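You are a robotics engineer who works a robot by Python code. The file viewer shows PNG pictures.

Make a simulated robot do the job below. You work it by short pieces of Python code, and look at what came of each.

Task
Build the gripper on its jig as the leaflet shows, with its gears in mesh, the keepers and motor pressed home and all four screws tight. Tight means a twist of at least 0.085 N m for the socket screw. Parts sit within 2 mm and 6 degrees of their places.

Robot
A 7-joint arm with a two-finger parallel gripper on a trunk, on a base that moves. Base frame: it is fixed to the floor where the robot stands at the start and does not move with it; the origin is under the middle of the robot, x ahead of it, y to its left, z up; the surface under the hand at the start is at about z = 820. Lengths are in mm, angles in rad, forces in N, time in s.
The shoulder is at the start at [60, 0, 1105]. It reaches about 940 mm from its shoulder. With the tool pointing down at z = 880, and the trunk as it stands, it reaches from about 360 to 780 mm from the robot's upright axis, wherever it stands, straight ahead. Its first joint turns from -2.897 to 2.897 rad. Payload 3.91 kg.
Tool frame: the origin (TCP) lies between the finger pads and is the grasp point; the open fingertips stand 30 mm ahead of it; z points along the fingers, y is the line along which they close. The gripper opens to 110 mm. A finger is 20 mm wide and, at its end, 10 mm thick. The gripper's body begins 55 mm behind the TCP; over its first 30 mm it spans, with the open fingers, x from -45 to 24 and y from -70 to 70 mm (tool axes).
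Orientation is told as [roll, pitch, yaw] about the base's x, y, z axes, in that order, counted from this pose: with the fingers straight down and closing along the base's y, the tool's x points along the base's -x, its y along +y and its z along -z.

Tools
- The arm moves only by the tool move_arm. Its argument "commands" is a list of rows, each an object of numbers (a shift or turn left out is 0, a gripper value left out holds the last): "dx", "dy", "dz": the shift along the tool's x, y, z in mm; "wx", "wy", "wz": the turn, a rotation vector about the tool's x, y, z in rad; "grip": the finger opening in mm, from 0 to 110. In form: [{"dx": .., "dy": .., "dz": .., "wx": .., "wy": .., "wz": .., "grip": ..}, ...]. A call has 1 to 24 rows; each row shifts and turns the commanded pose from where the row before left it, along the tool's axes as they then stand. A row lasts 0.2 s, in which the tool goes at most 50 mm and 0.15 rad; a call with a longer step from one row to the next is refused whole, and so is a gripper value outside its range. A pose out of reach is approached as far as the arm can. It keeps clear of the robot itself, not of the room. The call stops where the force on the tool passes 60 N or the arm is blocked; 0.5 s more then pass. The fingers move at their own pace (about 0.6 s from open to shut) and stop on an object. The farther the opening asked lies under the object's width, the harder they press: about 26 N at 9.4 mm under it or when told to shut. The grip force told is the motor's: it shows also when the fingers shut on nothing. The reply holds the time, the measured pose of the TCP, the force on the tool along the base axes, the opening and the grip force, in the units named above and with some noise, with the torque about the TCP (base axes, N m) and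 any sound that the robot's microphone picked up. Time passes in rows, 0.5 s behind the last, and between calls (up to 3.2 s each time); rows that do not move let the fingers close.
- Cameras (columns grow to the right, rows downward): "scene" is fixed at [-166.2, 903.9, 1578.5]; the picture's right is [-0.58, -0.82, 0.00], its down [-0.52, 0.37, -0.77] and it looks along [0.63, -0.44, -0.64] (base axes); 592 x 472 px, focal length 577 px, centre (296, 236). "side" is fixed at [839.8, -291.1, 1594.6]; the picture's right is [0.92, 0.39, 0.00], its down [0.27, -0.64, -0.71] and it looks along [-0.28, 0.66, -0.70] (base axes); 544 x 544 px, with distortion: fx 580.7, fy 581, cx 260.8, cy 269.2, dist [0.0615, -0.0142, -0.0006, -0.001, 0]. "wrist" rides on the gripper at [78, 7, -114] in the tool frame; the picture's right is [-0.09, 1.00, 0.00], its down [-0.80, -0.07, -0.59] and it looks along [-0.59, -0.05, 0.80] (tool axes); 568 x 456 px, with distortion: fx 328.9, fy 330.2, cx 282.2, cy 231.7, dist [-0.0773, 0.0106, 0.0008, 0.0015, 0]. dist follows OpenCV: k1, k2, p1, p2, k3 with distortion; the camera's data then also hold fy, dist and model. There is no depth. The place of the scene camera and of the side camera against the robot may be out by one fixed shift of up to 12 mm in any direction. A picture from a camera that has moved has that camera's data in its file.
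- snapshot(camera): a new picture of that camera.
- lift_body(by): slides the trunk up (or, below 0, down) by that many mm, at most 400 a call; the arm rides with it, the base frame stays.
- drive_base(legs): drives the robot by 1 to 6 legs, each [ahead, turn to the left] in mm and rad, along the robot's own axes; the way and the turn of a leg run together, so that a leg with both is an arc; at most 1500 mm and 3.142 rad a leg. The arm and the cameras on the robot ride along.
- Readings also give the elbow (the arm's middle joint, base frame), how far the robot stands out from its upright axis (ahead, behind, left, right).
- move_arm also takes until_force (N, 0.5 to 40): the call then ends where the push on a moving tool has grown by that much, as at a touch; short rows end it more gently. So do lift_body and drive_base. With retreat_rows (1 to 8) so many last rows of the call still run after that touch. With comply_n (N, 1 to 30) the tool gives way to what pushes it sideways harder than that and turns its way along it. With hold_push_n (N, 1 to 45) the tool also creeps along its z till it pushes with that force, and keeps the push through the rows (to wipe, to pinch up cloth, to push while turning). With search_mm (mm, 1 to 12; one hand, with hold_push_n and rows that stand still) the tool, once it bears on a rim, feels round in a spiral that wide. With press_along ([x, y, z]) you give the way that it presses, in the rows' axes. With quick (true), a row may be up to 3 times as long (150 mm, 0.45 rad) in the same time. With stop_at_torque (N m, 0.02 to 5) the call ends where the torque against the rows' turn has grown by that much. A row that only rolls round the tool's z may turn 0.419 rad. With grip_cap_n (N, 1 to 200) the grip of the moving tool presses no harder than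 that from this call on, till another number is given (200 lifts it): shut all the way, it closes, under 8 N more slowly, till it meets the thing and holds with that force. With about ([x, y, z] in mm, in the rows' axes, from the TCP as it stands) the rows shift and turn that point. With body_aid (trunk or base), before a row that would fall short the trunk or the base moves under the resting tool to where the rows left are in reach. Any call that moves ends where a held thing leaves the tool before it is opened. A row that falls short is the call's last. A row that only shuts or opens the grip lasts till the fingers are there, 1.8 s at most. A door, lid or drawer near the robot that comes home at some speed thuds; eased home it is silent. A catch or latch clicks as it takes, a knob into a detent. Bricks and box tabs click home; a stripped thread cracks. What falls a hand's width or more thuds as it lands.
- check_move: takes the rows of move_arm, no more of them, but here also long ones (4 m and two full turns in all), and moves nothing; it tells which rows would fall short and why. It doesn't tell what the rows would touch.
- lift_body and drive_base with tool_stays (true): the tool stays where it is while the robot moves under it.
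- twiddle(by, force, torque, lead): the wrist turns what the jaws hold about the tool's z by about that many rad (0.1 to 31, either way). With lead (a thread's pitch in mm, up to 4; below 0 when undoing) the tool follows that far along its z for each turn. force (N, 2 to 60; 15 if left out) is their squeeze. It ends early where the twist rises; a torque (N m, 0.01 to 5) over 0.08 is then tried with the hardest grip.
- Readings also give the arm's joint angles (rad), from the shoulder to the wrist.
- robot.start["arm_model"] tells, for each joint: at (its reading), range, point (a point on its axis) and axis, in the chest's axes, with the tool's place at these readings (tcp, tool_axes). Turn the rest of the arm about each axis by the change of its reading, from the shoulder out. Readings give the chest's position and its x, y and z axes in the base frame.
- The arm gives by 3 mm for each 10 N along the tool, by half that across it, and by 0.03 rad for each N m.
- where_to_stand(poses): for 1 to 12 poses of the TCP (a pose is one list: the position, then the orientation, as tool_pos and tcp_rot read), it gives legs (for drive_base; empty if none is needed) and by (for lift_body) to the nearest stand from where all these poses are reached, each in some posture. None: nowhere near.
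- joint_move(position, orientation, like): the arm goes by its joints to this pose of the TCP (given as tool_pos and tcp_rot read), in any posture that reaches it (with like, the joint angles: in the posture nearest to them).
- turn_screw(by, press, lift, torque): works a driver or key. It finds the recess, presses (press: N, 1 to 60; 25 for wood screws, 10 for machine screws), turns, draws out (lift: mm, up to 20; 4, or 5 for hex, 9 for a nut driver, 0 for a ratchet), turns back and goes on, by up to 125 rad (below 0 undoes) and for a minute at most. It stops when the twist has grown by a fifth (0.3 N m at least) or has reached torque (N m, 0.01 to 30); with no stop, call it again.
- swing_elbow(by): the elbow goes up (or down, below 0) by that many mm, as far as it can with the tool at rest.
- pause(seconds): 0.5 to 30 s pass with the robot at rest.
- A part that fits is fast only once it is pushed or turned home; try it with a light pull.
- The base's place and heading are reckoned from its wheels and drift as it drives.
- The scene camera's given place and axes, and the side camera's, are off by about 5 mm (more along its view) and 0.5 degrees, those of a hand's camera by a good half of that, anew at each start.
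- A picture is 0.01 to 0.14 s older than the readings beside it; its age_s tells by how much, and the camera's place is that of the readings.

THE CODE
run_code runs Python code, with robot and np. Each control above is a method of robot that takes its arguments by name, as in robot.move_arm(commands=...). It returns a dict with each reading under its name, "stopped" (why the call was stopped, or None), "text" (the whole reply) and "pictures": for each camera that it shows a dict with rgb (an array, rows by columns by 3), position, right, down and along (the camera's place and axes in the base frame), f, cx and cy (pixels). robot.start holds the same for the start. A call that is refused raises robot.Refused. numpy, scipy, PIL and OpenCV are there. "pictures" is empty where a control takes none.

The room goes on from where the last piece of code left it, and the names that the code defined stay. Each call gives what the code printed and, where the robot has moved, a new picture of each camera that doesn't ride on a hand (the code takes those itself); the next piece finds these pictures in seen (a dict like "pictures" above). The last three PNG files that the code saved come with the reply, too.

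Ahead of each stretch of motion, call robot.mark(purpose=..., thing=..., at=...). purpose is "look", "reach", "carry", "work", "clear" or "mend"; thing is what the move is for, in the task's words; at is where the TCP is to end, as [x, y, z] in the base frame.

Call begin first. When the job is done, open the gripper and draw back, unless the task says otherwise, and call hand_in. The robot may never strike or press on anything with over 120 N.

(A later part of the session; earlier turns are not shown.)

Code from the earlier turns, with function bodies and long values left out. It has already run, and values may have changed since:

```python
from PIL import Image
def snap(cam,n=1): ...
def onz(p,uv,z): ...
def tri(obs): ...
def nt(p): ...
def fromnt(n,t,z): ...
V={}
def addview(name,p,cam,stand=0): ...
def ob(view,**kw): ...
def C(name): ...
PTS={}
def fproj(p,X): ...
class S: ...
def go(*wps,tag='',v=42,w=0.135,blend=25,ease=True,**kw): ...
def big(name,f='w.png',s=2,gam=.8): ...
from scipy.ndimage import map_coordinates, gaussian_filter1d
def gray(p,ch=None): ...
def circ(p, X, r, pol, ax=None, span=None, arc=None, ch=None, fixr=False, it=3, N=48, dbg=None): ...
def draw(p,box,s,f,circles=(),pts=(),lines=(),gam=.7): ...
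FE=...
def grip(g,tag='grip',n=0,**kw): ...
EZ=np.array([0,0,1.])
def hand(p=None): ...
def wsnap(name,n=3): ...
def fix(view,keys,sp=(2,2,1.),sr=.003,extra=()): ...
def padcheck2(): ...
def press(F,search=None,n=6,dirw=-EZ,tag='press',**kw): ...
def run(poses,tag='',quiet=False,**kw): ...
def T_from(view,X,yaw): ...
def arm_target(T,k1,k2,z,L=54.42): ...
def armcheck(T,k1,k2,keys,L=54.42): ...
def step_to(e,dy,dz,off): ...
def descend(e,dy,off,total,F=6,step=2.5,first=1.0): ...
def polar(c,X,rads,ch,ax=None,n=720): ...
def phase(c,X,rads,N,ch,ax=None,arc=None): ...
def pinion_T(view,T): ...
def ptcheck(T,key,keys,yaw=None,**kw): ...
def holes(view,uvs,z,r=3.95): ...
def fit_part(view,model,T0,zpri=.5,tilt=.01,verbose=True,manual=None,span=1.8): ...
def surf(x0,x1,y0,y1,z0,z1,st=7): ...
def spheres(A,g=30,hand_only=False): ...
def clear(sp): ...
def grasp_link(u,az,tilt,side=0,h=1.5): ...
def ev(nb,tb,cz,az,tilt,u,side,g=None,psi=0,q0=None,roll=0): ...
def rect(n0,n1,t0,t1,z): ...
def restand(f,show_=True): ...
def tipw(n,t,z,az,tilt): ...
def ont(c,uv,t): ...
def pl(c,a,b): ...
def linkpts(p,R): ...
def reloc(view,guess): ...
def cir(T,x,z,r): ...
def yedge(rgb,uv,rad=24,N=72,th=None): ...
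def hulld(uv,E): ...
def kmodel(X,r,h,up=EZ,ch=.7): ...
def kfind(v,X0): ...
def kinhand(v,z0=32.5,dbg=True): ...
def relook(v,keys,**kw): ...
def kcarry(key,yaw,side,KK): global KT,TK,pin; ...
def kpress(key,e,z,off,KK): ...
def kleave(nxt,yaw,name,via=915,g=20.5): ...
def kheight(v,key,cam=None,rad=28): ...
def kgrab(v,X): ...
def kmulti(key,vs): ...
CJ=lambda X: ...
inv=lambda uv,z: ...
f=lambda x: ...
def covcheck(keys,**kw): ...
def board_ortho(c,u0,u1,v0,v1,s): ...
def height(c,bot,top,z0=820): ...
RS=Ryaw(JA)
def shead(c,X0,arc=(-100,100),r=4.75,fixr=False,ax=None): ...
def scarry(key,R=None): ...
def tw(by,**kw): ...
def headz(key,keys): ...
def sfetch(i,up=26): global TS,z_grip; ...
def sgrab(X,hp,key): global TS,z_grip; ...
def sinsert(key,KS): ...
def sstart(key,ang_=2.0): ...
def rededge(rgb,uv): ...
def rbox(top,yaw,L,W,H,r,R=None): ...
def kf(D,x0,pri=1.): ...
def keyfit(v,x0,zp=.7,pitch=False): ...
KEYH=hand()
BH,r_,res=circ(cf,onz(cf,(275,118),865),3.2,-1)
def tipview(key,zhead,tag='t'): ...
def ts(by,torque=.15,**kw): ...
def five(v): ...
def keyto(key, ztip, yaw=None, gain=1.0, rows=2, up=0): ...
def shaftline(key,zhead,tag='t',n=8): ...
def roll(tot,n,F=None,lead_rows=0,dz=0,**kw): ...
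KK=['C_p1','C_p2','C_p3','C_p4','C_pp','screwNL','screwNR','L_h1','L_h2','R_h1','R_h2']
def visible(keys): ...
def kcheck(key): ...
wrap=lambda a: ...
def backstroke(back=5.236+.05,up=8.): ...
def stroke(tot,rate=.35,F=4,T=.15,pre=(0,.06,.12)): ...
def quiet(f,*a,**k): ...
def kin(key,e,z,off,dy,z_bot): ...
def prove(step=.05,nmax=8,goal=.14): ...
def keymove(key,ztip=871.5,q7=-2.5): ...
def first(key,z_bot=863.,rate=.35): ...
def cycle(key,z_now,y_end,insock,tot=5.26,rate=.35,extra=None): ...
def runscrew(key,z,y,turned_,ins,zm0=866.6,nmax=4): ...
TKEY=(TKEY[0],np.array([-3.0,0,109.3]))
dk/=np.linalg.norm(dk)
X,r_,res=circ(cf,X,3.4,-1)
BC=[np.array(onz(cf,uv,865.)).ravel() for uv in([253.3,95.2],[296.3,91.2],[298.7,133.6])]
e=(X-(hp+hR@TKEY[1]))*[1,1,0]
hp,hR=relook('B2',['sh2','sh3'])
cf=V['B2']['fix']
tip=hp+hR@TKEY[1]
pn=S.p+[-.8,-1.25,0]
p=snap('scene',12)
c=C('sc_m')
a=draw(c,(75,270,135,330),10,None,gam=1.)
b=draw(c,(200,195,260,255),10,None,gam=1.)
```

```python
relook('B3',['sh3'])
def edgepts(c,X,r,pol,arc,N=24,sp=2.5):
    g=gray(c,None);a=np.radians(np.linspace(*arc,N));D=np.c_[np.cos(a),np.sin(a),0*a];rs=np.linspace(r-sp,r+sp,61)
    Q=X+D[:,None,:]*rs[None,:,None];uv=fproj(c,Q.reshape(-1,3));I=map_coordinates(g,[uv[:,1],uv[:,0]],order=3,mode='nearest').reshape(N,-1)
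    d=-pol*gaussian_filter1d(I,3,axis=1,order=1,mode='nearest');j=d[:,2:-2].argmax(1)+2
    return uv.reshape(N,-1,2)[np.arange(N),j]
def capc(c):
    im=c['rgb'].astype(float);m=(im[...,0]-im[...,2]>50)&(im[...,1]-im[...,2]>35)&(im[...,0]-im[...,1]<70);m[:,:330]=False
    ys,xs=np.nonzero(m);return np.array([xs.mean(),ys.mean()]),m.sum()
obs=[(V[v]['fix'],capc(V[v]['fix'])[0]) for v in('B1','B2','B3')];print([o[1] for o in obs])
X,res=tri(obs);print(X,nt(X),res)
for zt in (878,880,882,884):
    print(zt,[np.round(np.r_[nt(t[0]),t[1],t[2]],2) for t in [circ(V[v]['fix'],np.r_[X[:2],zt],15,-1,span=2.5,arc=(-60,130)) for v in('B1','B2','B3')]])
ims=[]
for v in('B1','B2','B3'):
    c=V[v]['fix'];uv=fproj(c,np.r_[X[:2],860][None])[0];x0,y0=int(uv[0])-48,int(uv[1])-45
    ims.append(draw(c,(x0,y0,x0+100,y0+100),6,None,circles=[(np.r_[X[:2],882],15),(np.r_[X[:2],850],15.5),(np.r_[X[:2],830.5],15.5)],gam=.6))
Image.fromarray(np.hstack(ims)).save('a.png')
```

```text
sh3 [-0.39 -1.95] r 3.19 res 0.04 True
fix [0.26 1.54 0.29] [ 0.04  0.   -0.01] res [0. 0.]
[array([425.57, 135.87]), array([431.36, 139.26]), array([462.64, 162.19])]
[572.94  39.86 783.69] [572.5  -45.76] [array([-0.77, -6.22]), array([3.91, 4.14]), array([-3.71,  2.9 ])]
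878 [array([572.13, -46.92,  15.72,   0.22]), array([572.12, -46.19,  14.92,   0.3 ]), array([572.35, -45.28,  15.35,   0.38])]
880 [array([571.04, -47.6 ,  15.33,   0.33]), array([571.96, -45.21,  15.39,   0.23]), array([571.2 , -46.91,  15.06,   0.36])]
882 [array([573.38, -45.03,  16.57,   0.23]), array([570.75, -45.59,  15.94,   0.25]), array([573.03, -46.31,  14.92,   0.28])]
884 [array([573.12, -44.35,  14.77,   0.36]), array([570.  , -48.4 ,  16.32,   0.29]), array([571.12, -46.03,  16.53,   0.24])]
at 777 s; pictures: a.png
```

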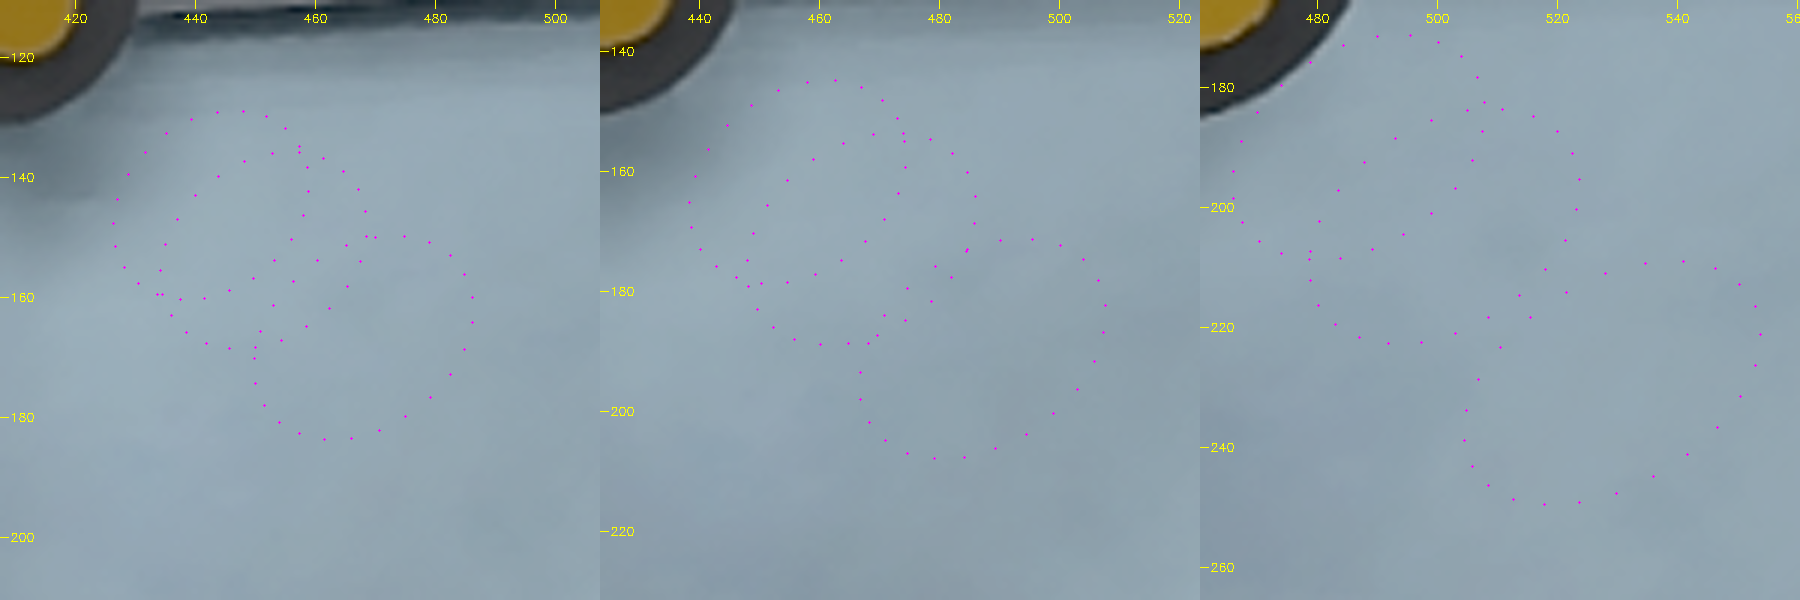

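```python
def capc(c):
    im=c['rgb'].astype(float);m=(im[...,0]-im[...,2]>50)&(im[...,1]-im[...,2]>35)&(im[...,0]-im[...,1]<70);m[:,:330]=False;m[250:]=False
    ys,xs=np.nonzero(m);return np.array([xs.mean(),ys.mean()]),m.sum()
obs=[(V[v]['fix'],capc(V[v]['fix'])[0]) for v in('B1','B2','B3')];print([o[1] for o in obs])
X,res=tri(obs);print(X,nt(X),res)
for zt in (878,880,882,884,886):
    print(zt,[np.round(np.r_[nt(t[0]),t[1],t[2]],2) for t in [circ(V[v]['fix'],np.r_[X[:2],zt],15,-1,span=2.5,arc=(-60,130)) for v in('B1','B2','B3')]])
ims=[]
for v in('B1','B2','B3'):
    c=V[v]['fix'];uv=fproj(c,np.r_[X[:2],860][None])[0];x0,y0=int(uv[0])-48,int(uv[1])-45
    ims.append(draw(c,(x0,y0,x0+100,y0+100),6,None,circles=[(np.r_[X[:2],882],15),(np.r_[X[:2],850],15.5),(np.r_[X[:2],830.5],15.5)],gam=.6))
Image.fromarray(np.hstack(ims)).save('a.png')
```

```text
[array([411.75, 111.87]), array([426.17, 129.98]), array([462.64, 162.19])]
[533.13 -20.56 884.15] [524.15 -99.59] [array([-0.08,  0.06]), array([ 0.04, -0.02]), array([ 0.06, -0.06])]
878 [array([525.62, -98.05,  15.13,   0.06]), array([525.71, -97.93,  15.16,   0.07]), array([526.14, -97.49,  15.27,   0.04])]
880 [array([525.05, -98.78,  15.02,   0.05]), array([525.03, -98.78,  15.01,   0.06]), array([525.25, -98.6 ,  15.09,   0.04])]
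882 [array([524.48, -99.52,  14.89,   0.06]), array([524.35, -99.62,  14.87,   0.05]), array([524.35, -99.71,  14.89,   0.04])]
884 [array([ 523.91, -100.26,   14.78,    0.06]), array([ 523.67, -100.46,   14.73,    0.06]), array([ 523.44, -100.82,   14.71,    0.04])]
886 [array([ 523.35, -100.99,   14.65,    0.05]), array([ 523.  , -101.3 ,   14.58,    0.05]), array([ 522.52, -101.93,   14.53,    0.04])]
at 777 s; pictures: a.png
```

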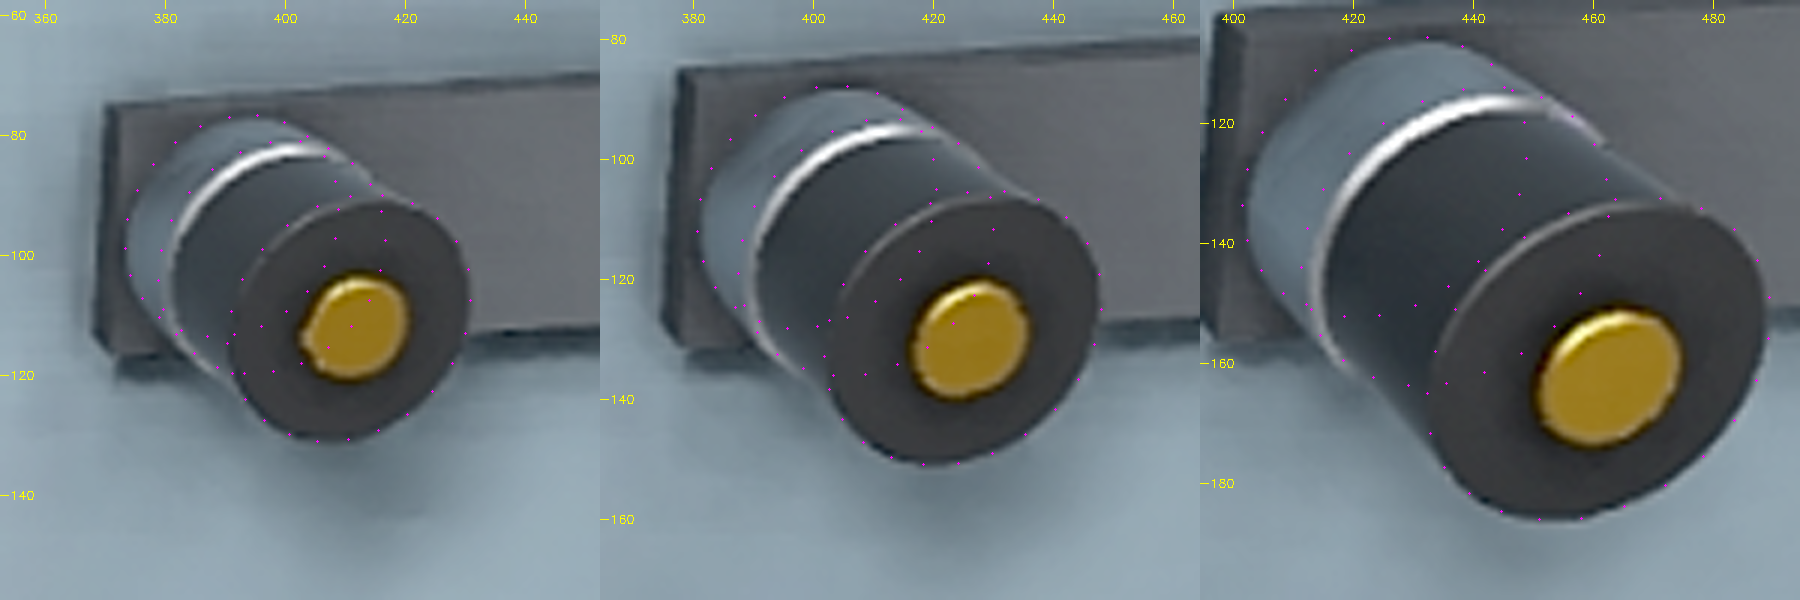

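```python
MOT=fromnt(524.3,-99.6,882.);PTS['mot']=MOT.copy()
hp,hR=V['B3']['fixhand'];offc=hp-S.p;print('true-commanded',offc)
robot.mark(purpose='clear',thing='hex key',at=[float(x) for x in hp+[0,0,55]])
grip(46,'let go')
robot.mark(purpose='reach',thing='motor',at=[float(x) for x in np.r_[MOT[:2],884.]])
p0=S.p.copy();tg=np.r_[MOT[:2],926.]-offc*[1,1,0]
w1=p0+[0,0,60];w2=np.r_[p0[:2]+(tg[:2]-p0[:2])*.8,w1[2]]
go((w1,None,None),(w2,RS,54),(tg,RS,None),tag='to motor',v=36,blend=14)
wsnap('M1',5);big('M1')
```

```text
true-commanded [ 4.1   1.27 -0.58]
let go t 777.2 pos [ 547.9  -118.82  931.23] rot [-0.    2.09  8.95] err [3.   0.73 0.38] F [0.0, 0.2, -0.3] T [0.01, -0.02, 0.01] open 46.6 0.0 
   > mean force: [-0.16, -0.43, 0.31]
to motor t 779.1 pos [532.19 -22.56 925.46] rot [0.15 0.31 8.9 ] err [ 3.01 -0.75 -0.54] F [0.3, 1.0, 0.2] T [0.0, -0.01, -0.01] open 54.4 0.1
at 779 s; pictures: scene, side, w.png
```

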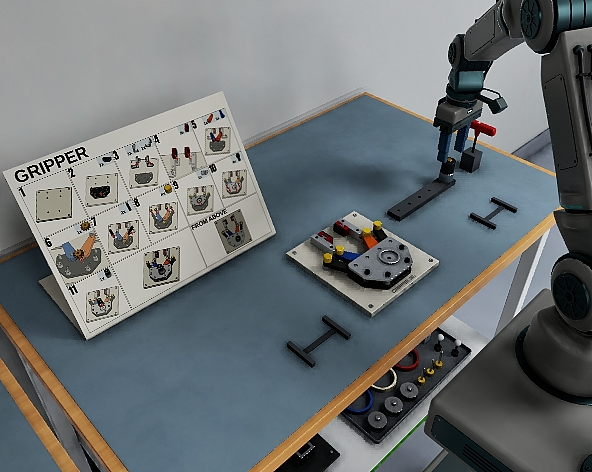

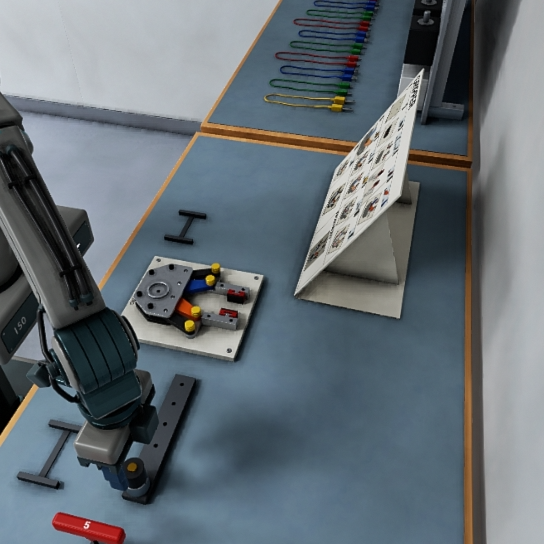

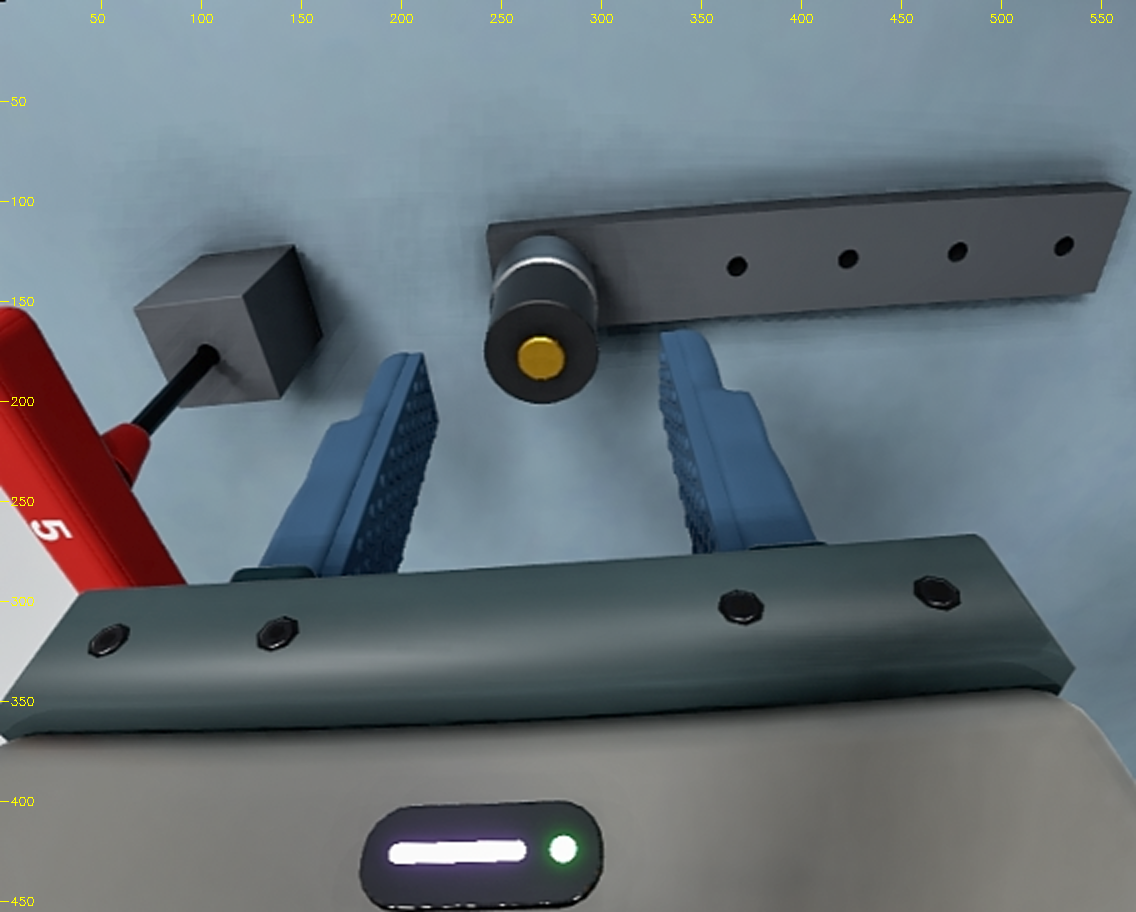

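```python
hp,hR=relook('M1',['sh0','sh1','sh2','sh3']);cf=V['M1']['fix']
X,r_,res=circ(cf,MOT,14.9,-1,span=2.5,arc=(-80,100));print(nt(X),r_,res,'hand',nt(hp),hp[2],hR[:,2])
def capc(c,box=(150,60,420,290)):
    im=c['rgb'].astype(float);m=(im[...,0]-im[...,2]>50)&(im[...,1]-im[...,2]>35)&(im[...,0]-im[...,1]<70);k=np.zeros_like(m);k[box[1]:box[3],box[0]:box[2]]=True;m&=k
    ys,xs=np.nonzero(m);return np.array([xs.mean(),ys.mean()]),m.sum()
Xc,res=tri(obs+[(cf,capc(cf)[0])]);print(nt(Xc),Xc[2],res)
e=(np.r_[(X[:2]+Xc[:2])/2,0]-hp)*[1,1,0];dz=hp[2]-884.;print(e,dz)
if np.linalg.norm(e)<5:
    go((S.p+e-[0,0,10],None,None),(S.p+e-[0,0,dz],None,None),tag='down',v=20,blend=6)
    wsnap('M2',5);hp,hR=relook('M2',['sh1','sh2','sh3']);print('hand-motor',nt(hp)-nt(X),hp[2]);big('M2')
```

```text
sh0 [0.23 0.4 ] r 3.44 res 0.27 False
   sh1 [0.03 0.62] r 3.06 res 0.15 True
   sh2 [ 0.61 -0.14] r 2.62 res 0.28 False
   sh3 [-0.83 -3.59] r 3.24 res 0.06 True
fix [ 3.21  6.06 -7.38] [-0.37 -0.08  0.26] res [-0.5 -0.7  0.6  0.6]
[523.42 -96.66] 14.034058003308274 0.04528589976581861 hand [527.   -95.92] 918.085814828736 [-0. -0. -1.]
[525.93 -97.23] 879.0115418749889 [array([0.48, 0.45]), array([0.3 , 0.01]), array([-0.68, -0.99]), array([-0.39,  0.35])]
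[-2.15 -1.36 -0.  ] 34.085814828736034
down t 780.1 pos [529.91 -24.93 891.75] rot [0.12 0.32 8.93] err [ 2.87 -1.75 -0.16] F [-0.2, 0.7, 0.4] T [0.0, 0.0, -0.01] open 54.4 0.0 
   sh1 [ 0.67 -0.28] r 2.17 res 0.15 False
   sh2 [-0.35 -3.99] r 3.20 res 0.04 True
   sh3 [0.67 0.1 ] r 2.07 res 0.10 False
fix [0.15 3.64 0.41] [ 0.04  0.   -0.01] res [0. 0.]
hand-motor [-2.42 -3.2 ] 892.1635737951839
at 780 s; pictures: scene, side, w.png
```

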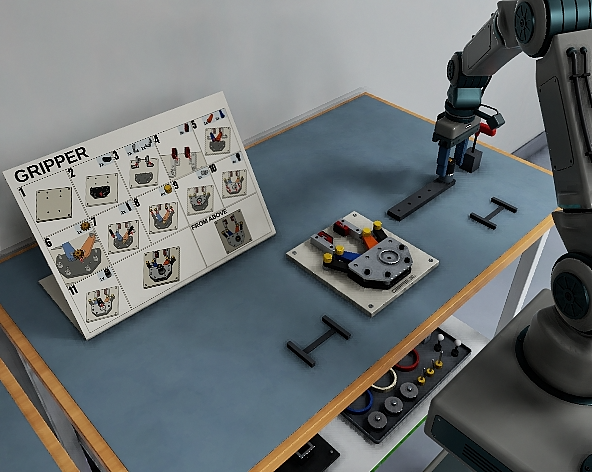

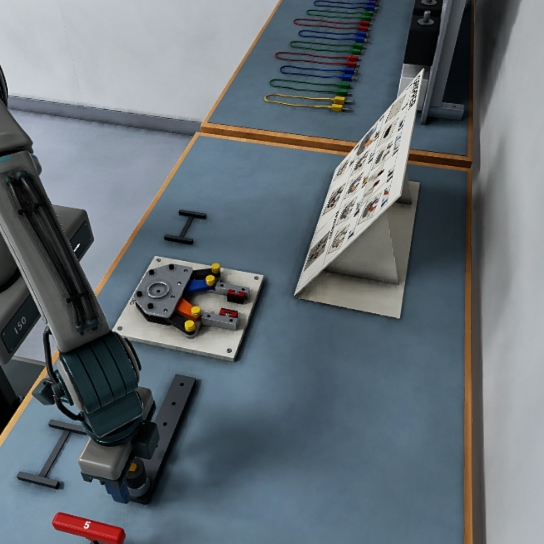

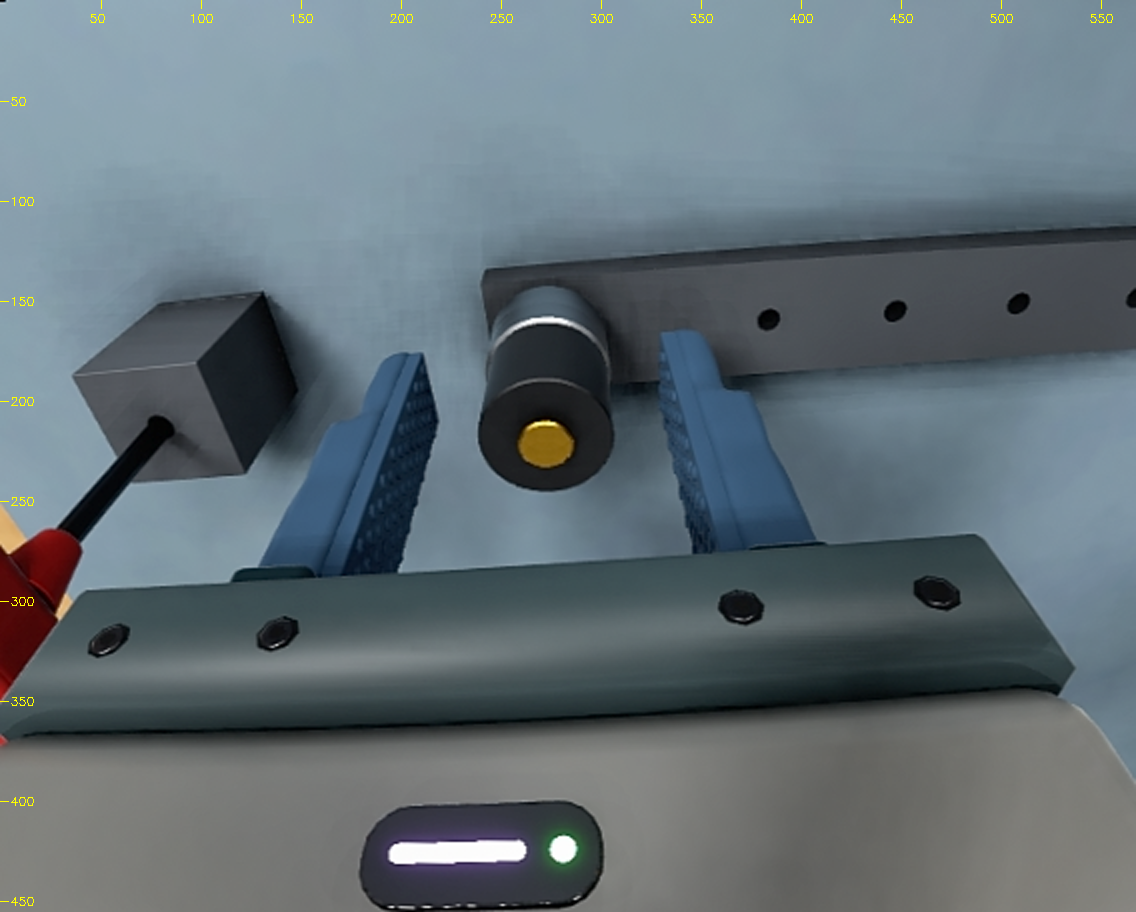

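```python
def relook2(v,keys,off,**kw):
    c=C(v);used=[]
    for k in keys:
        X,r,res=circ(c,PTS[k]+off,*FE[k],span=2.6);X,r,res=circ(c,X,*FE[k]);ok=abs(r-FE[k][0])<.4 and res<.13
        print('  ',k,(X-PTS[k])[:2],'r %.2f res %.2f'%(r,res),ok)
        if ok:ob(v,**{k:fproj(c,X[None])[0]});used.append(k)
    return fix(v,used,**kw)
for v in('M1','M2'):
    hp,hR=relook2(v,['sh0','sh1','sh2','sh3'][(v=='M2'):],np.array([-.7,-3.7,0]));cf=V[v]['fix']
    X,r_,res=circ(cf,MOT,14.9,-1,span=2.5,arc=(-80,100));print(v,'motor',nt(X),r_,res,'hand',nt(hp),hp[2],hR[:,2])
Xc,res=tri(obs+[(V[v]['fix'],capc(V[v]['fix'])[0]) for v in('M1','M2')]);print(nt(Xc),Xc[2],res)
Image.fromarray(draw(cf,(225,130,325,255),8,None,circles=[(np.r_[X[:2],882],14.9),(np.r_[X[:2],851],15.4),(np.r_[X[:2],830.5],15.4)],gam=.6)).save('a.png')
```

```text
sh0 [-1.47 -4.04] r 3.21 res 0.04 True
   sh1 [-1.24 -3.9 ] r 3.22 res 0.04 True
   sh2 [-0.97 -3.75] r 3.19 res 0.04 True
   sh3 [-0.83 -3.59] r 3.25 res 0.06 True
fix [0.56 3.33 0.22] [ 0.1   0.   -0.23] res [-0.   0.2  0.   0.1  0.1 -0.1 -0.  -0.1]
M1 motor [524.19 -99.14] 14.773179395292642 0.04237642170068988 hand [523.98 -98.22] 925.6860326328413 [-0.01  0.   -1.  ]
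   sh1 [-0.58 -4.15] r 3.21 res 0.03 True
   sh2 [-0.35 -3.98] r 3.20 res 0.04 True
   sh3 [-0.11 -3.9 ] r 3.21 res 0.04 True
fix [0.   3.74 0.08] [ 0.08  0.01 -0.16] res [-0.   0.2 -0.   0.   0.  -0.2]
M2 motor [524.16 -99.22] 14.858619717202425 0.038428458121319564 hand [520.87 -99.73] 891.8336836227626 [-0.01  0.   -1.  ]
[524.37 -99.31] 883.5851816103416 [array([0.01, 0.13]), array([0.11, 0.02]), array([ 0.02, -0.13]), array([-0.15,  0.22]), array([-0.01, -0.35])]
at 780 s; pictures: a.png
```

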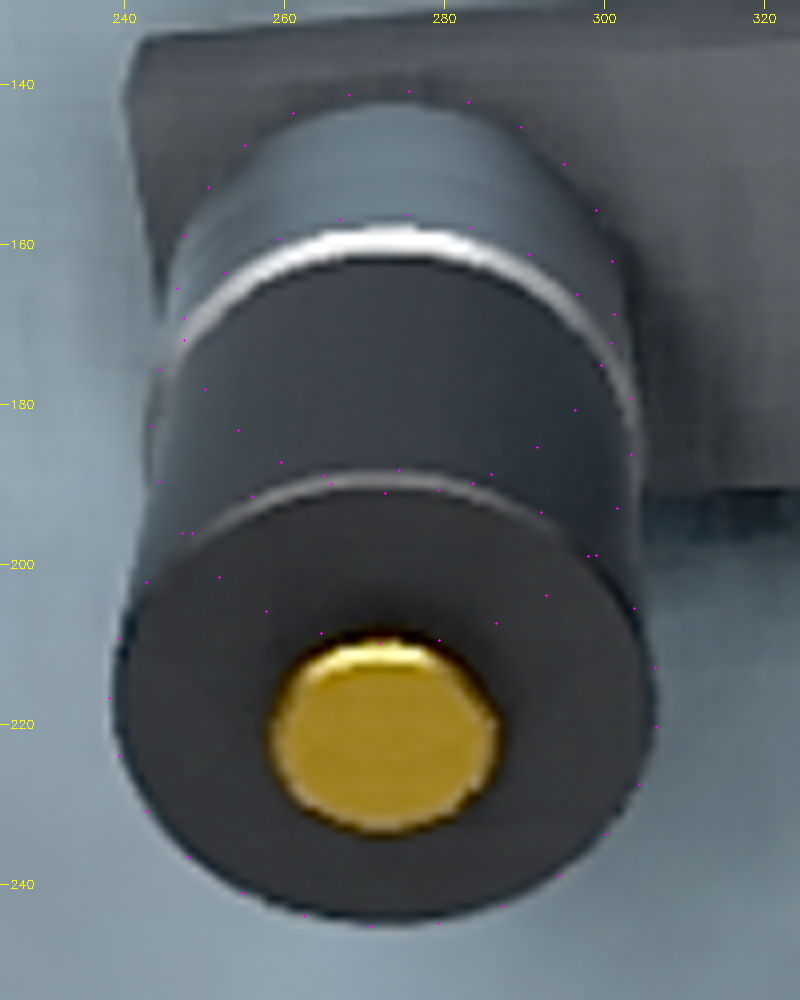

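```python
MOT=fromnt(524.2,-99.28,882.);e=(MOT-hp)*[1,1,0];dz=hp[2]-886.
go((S.p+e-[0,0,dz],None,36),tag='centre',v=12)
grip(0,'grip motor',n=2)
wsnap('M3',5);hp,hR=relook2('M3',['sh1','sh2','sh3'],np.array([-.3,-3.7,0]));cf=V['M3']['fix']
X,r_,res=circ(cf,MOT,14.9,-1,span=2.,arc=(-50,70));print('motor',nt(X),r_,res,'hand',nt(hp),hp[2],hR[:,2])
Image.fromarray(draw(cf,(205,130,345,270),7,None,circles=[(np.r_[MOT[:2],882],14.9),(np.r_[MOT[:2],853],15.4),(np.r_[MOT[:2],830.5],15.4)],pts=[np.r_[MOT[:2],884.3]],gam=.6)).save('a.png')
```

```text
centre t 780.9 pos [533.36 -23.   886.1 ] rot [-0.14  0.01  8.93] err [ 3.1  -0.77  0.02] F [-0.1, -0.6, 0.1] T [0.01, 0.0, -0.02] open 36.4 0.1 
grip motor t 781.9 pos [533.43 -22.77 886.48] rot [-0.13  0.03  8.93] err [ 3.16 -0.54  0.4 ] F [-0.3, -0.4, -1.2] T [0.01, 0.03, 0.0] open 29.4 26.1 
   > mean force: [-0.08, 0.01, -0.14]
   sh1 [ 0.1  -2.43] r 3.24 res 0.03 True
   sh2 [ 0.38 -2.58] r 3.24 res 0.03 True
   sh3 [ 0.58 -2.75] r 3.27 res 0.03 True
fix [-0.34  2.96 -0.75] [ 0.01  0.   -0.16] res [-0.1  0.2  0.  -0.   0.1 -0.2]
motor [524.46 -98.84] 14.74493912837315 0.05048500446633182 hand [524.22 -98.85] 885.730050056546 [-0. -0. -1.]
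at 782 s; pictures: scene, side, a.png
```

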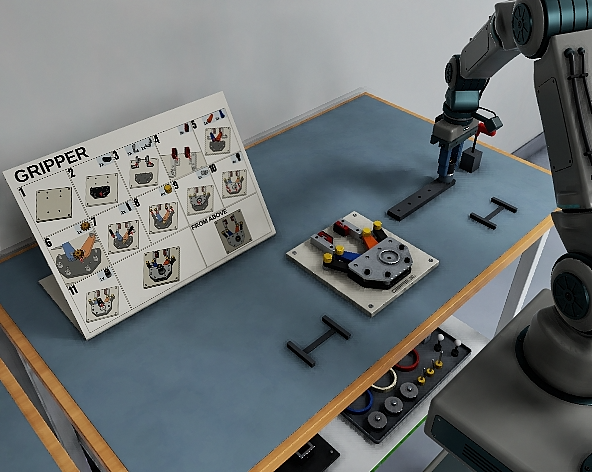

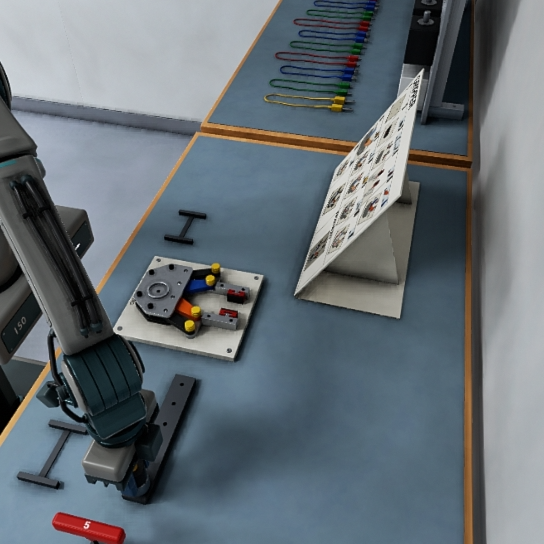

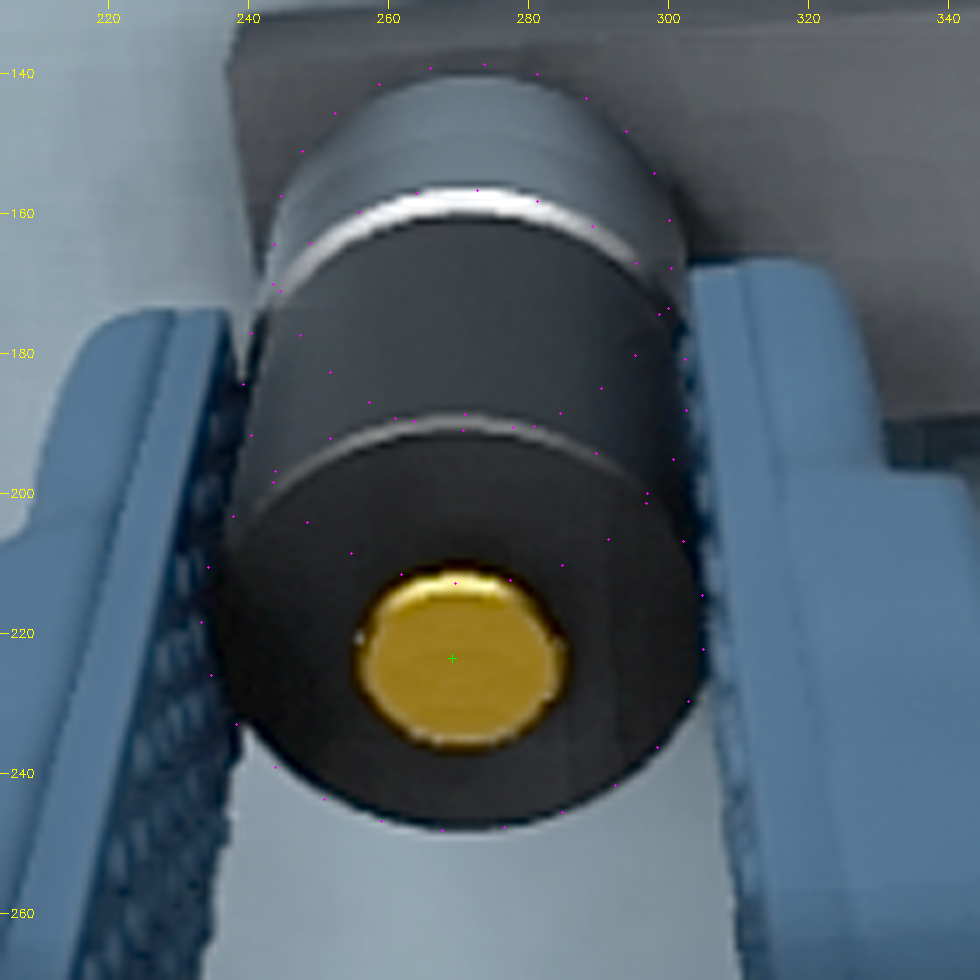

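```python
print(KK)
TM=(np.diag([-1.,1,-1]),hR.T@(np.r_[X[:2],830.5]-hp));print(TM[1])
offc=hp-S.p;tg=PTS['C_pp']+[0,0,TM[1][2]+24]-offc*[1,1,0]+[2.,-1.5,0]
robot.mark(purpose='carry',thing='motor',at=[float(x) for x in PTS['C_pp']+[0,0,TM[1][2]]])
p0=S.p.copy();w1=p0+[0,0,30];w2=p0+(tg-p0)*.25;w2[2]=952;w3=tg+(p0-tg)*.08;w3[2]=952
go((p0+[0,0,14],None,None),(w1,None,None),(w2,None,None),(w3,None,None),(tg,None,None),tag='carry',v=36,blend=14)
wsnap('M4',5);big('M4')
```

```text
['C_p1', 'C_p2', 'C_p3', 'C_p4', 'C_pp', 'screwNL', 'screwNR', 'L_h1', 'L_h2', 'R_h1', 'R_h2']
[-0.27  0.12 55.23]
carry t 784.8 pos [385.01 286.28 936.92] rot [0.01 0.13 8.85] err [-0.13  1.35  1.69] F [-0.2, -0.2, -1.1] T [0.02, 0.0, -0.01] open 29.4 25.9
at 785 s; pictures: scene, side, w.png
```

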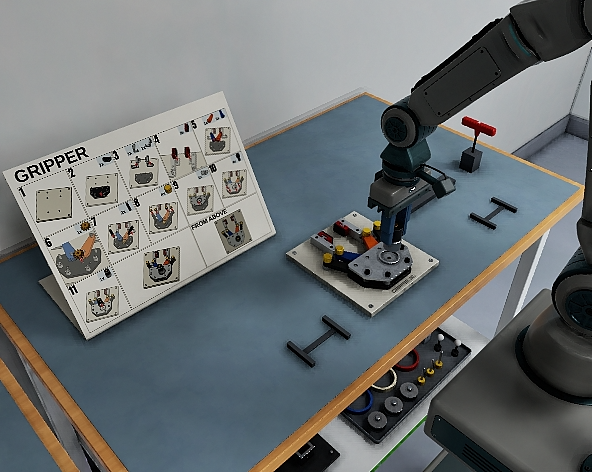

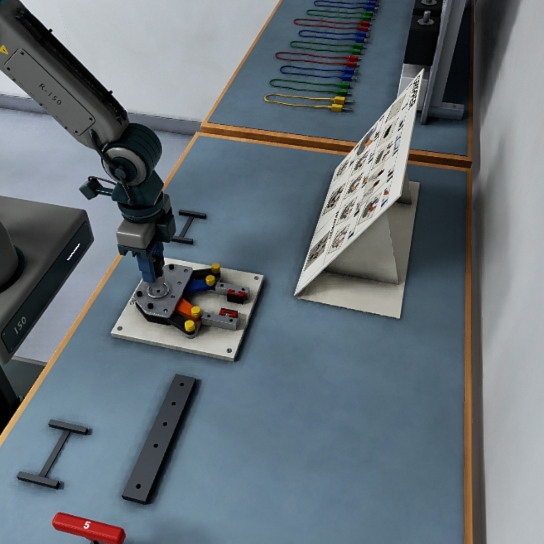

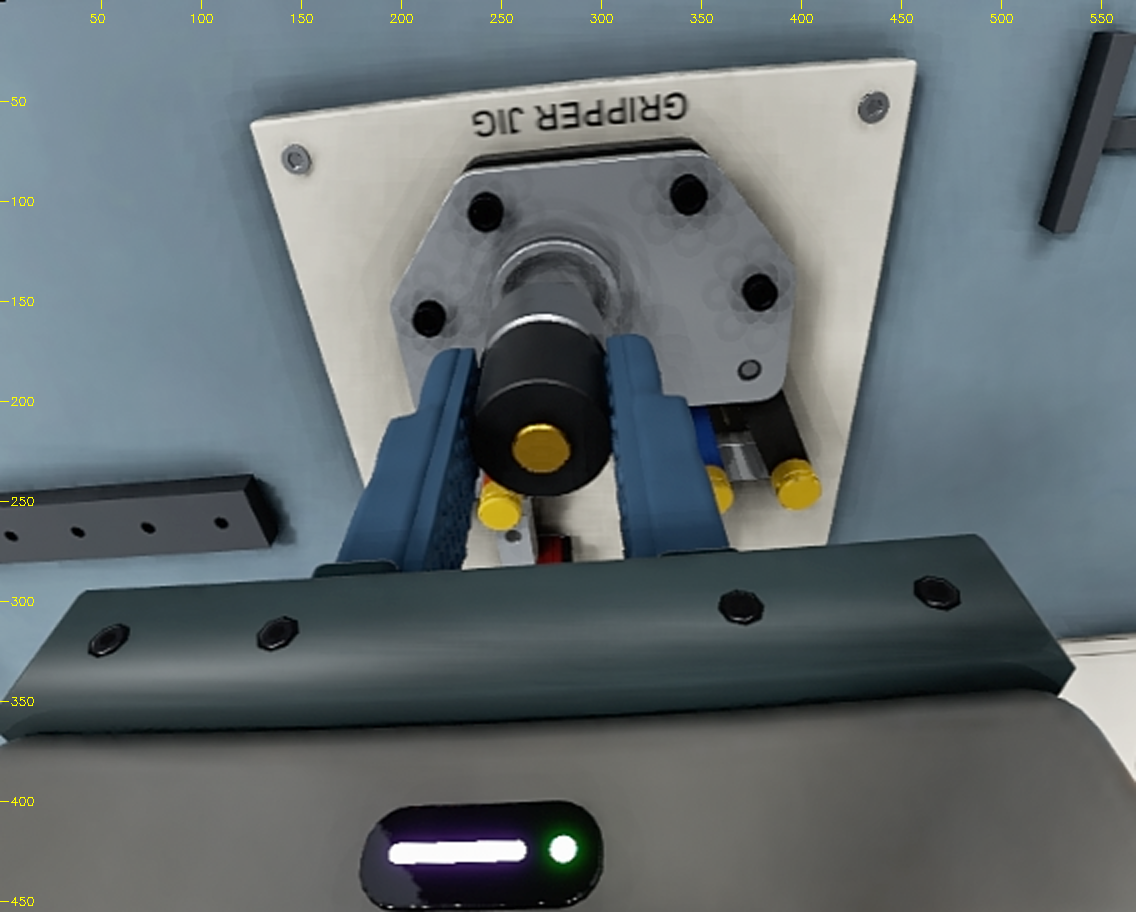

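```python
c=C('M4')
for k in ['screwNL','screwNR','C_p1','C_p4']:print(k,fproj(c,PTS[k][None])[0],np.array(onz(c,{'screwNL':[436,52],'screwNR':[147.5,79],'C_p1':[374,184],'C_p4':[374,184]}[k],PTS[k][2])).ravel()-PTS[k])
S.fo=-(np.array(onz(c,[436,52],PTS['screwNL'][2])).ravel()-PTS['screwNL'])
MK=['screwNL','screwNR','C_p1']
e,dy,z,off=ptcheck(TM,'C_pp',MK,verbose=True)
cf=V[S.v]['fix'];hp,hR=V[S.v]['fixhand'];b=hp+hR@TM[1];print(hR[:,2])
Image.fromarray(draw(cf,(195,85,395,250),5,None,circles=[(np.r_[PTS['C_pp'][:2],860.3],15.8),(np.r_[PTS['C_pp'][:2],860.3],19.1),(b,15.4)]+[(np.r_[PTS['C_s%d'%i][:2],862],4.5) for i in(1,2,3,4)],gam=.7)).save('b.png')
ims=[]
for cam in('scene','side'):
    p=snap(cam,10);addview('m'+cam,p,cam);c=C('m'+cam);uv=fproj(c,b[None])[0];x0,y0=int(uv[0])-22,int(uv[1])-22
    ims.append(draw(c,(x0,y0,x0+44,y0+50),12,None,circles=[(b,15.4)],pts=[b,b-[0,0,10],PTS['C_pp']],gam=.7))
Image.fromarray(np.hstack(ims)).save('a.png')
```

```text
screwNL [438.53  53.63] [-0.71 -1.82  0.  ]
screwNR [148.1   78.58] [ 0.26 -0.41  0.  ]
C_p1 [374.21 185.17] [-0.84 -0.34  0.  ]
C_p4 [223.11 195.86] [-15.68  98.35   0.  ]
   screwNL [0.68 0.46 0.  ] r 4.58 res 0.10 
   screwNR [1.22 1.5  0.  ] r 4.61 res 0.11 
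   C_p1 [0.32 1.76 0.  ] r 3.89 res 0.04 
fix [-0.13  0.01  0.69] [ 0.19  0.13 -0.2 ] res [ 0.5 -0.   0.1  0.  -0.7 -0. ]
part [  3.2  -13.24 882.38] e [1.4  2.04] dyaw 0.00
[-0.  0. -1.]
at 785 s; pictures: b.png, a.png
```

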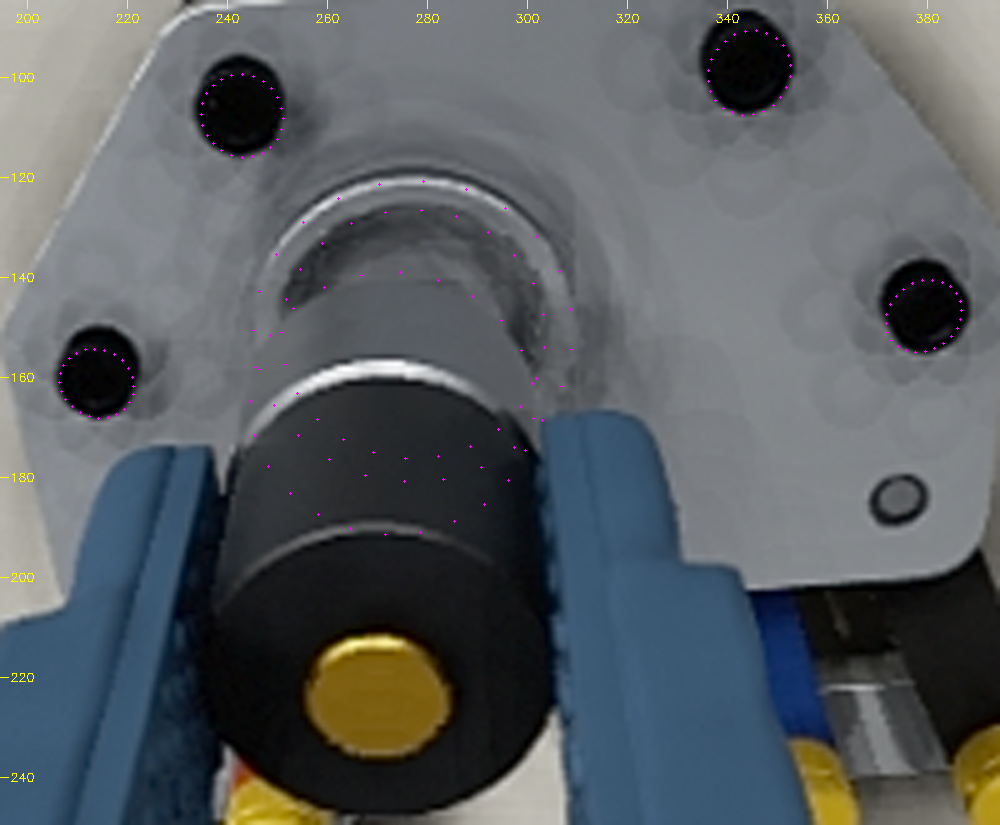

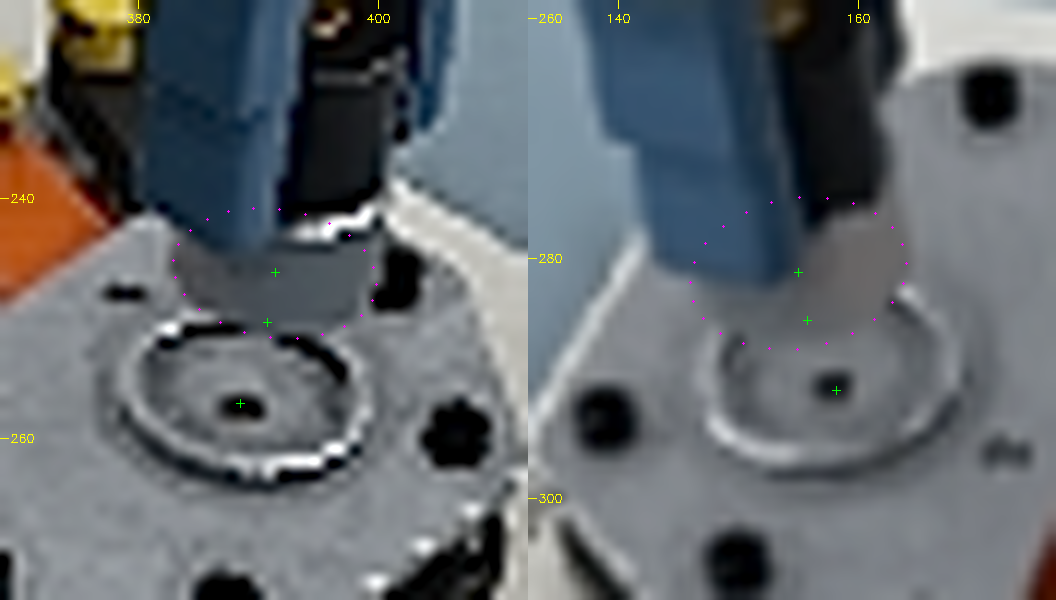

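```python
pn,Rn=step_to(e+[.1,.15],0,z-868.,off);go((pn,Rn,None),tag='lower',v=10)
e,dy,z,off=ptcheck(TM,'C_pp',MK,verbose=True)
def mview(f='b.png'):
    cf=V[S.v]['fix'];hp,hR=V[S.v]['fixhand'];b=hp+hR@TM[1];print(hR[:,2])
    Image.fromarray(draw(cf,(195,85,395,250),5,None,circles=[(np.r_[PTS['C_pp'][:2],860.3],15.8),(np.r_[PTS['C_pp'][:2],860.3],19.1),(b,15.4)]+[(np.r_[PTS['C_s%d'%i][:2],862],4.5) for i in(1,2,3,4)],gam=.7)).save(f)
mview()
```

```text
lower t 785.8 pos [387.37 287.2  922.86] rot [0.11 0.24 8.8 ] err [ 1.06 -0.12  2.01] F [0.0, 0.4, -2.4] T [0.0, -0.02, -0.02] open 29.4 26.0 
   screwNL [-0.76 -0.7   0.  ] r 4.67 res 0.09 
   screwNR [-0.06 -0.99  0.  ] r 4.71 res 0.07 
   C_p1 [-0.35  0.42  0.  ] r 3.94 res 0.04 
fix [ 0.58  0.16 -0.15] [ 0.18  0.12 -0.19] res [ 0.5  0.   0.1  0.1 -0.7 -0.1]
part [  6.28 -12.56 867.48] e [-1.68  1.36] dyaw 0.00
[-0.01  0.   -1.  ]
at 786 s; pictures: scene, side, b.png
```

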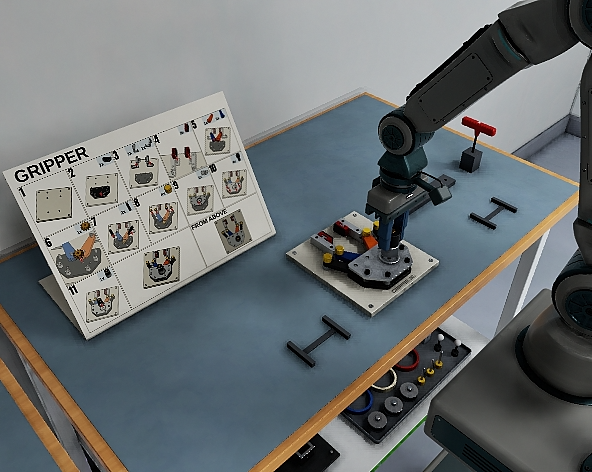

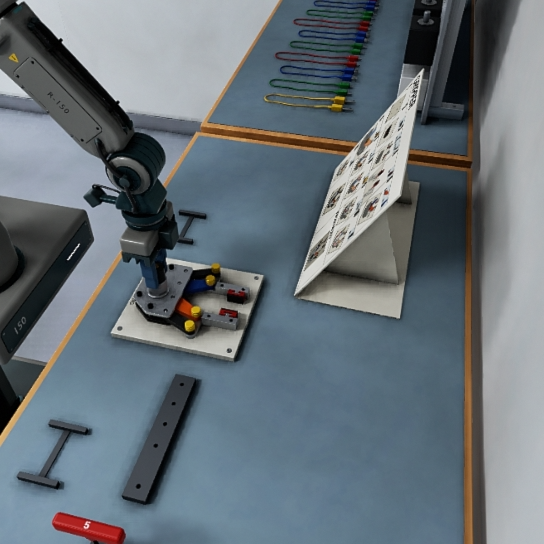

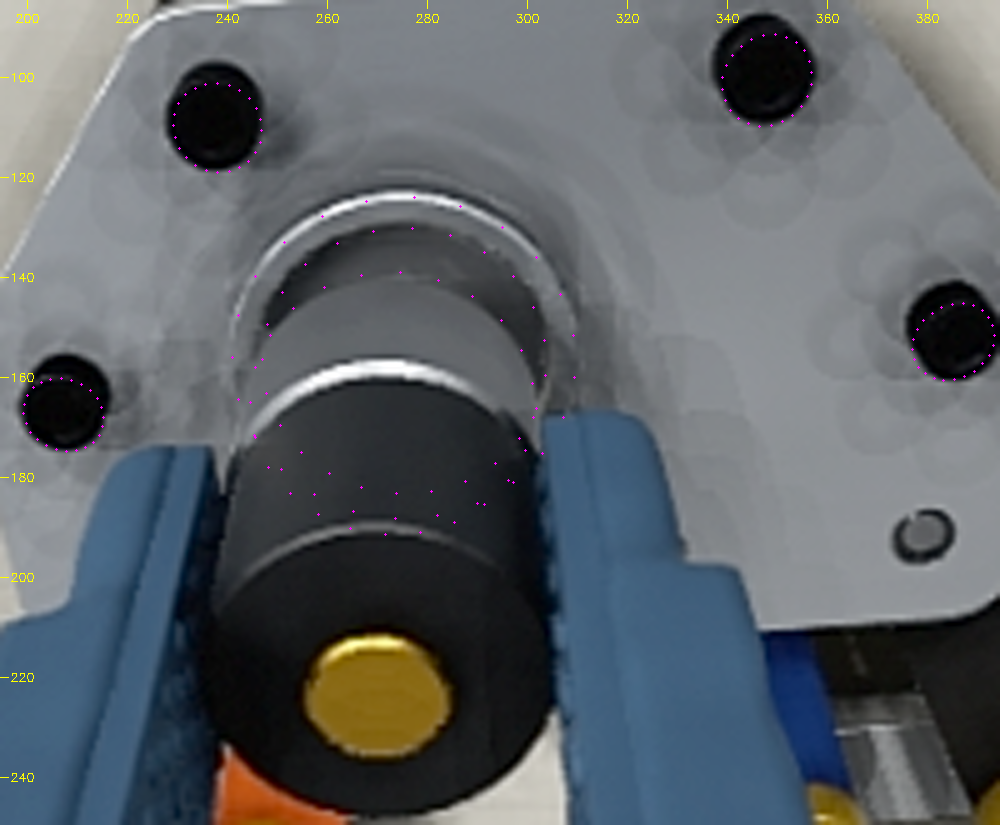

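```python
r=descend(np.array([-1.9,1.05]),0,off,z-855.,F=6,step=1.8,first=.3)
e,dy,z,off=ptcheck(TM,'C_pp',MK);mview()
```

```text
down t 787.8 pos [385.77 287.28 913.77] rot [0.14 0.23 8.82] err [ 1.5  -0.79  2.01] F [-0.9, 0.4, 0.3] T [0.01, 0.01, 0.0] open 29.4 26.5 STOP: stopped in row 7: the force on the tool changed by as much as was asked; the commanded pose now lies on the row's line, as far along as the tool got
fix [0.38 0.79 0.72] [ 0.03  0.11 -0.21] res [ 0.4  0.3 -0.1  0.1 -0.2 -0.4]
part [  4.61 -11.7  859.26] e [-0.01  0.5 ] dyaw 0.00
[-0.01  0.   -1.  ]
at 788 s; pictures: scene, side, b.png
```

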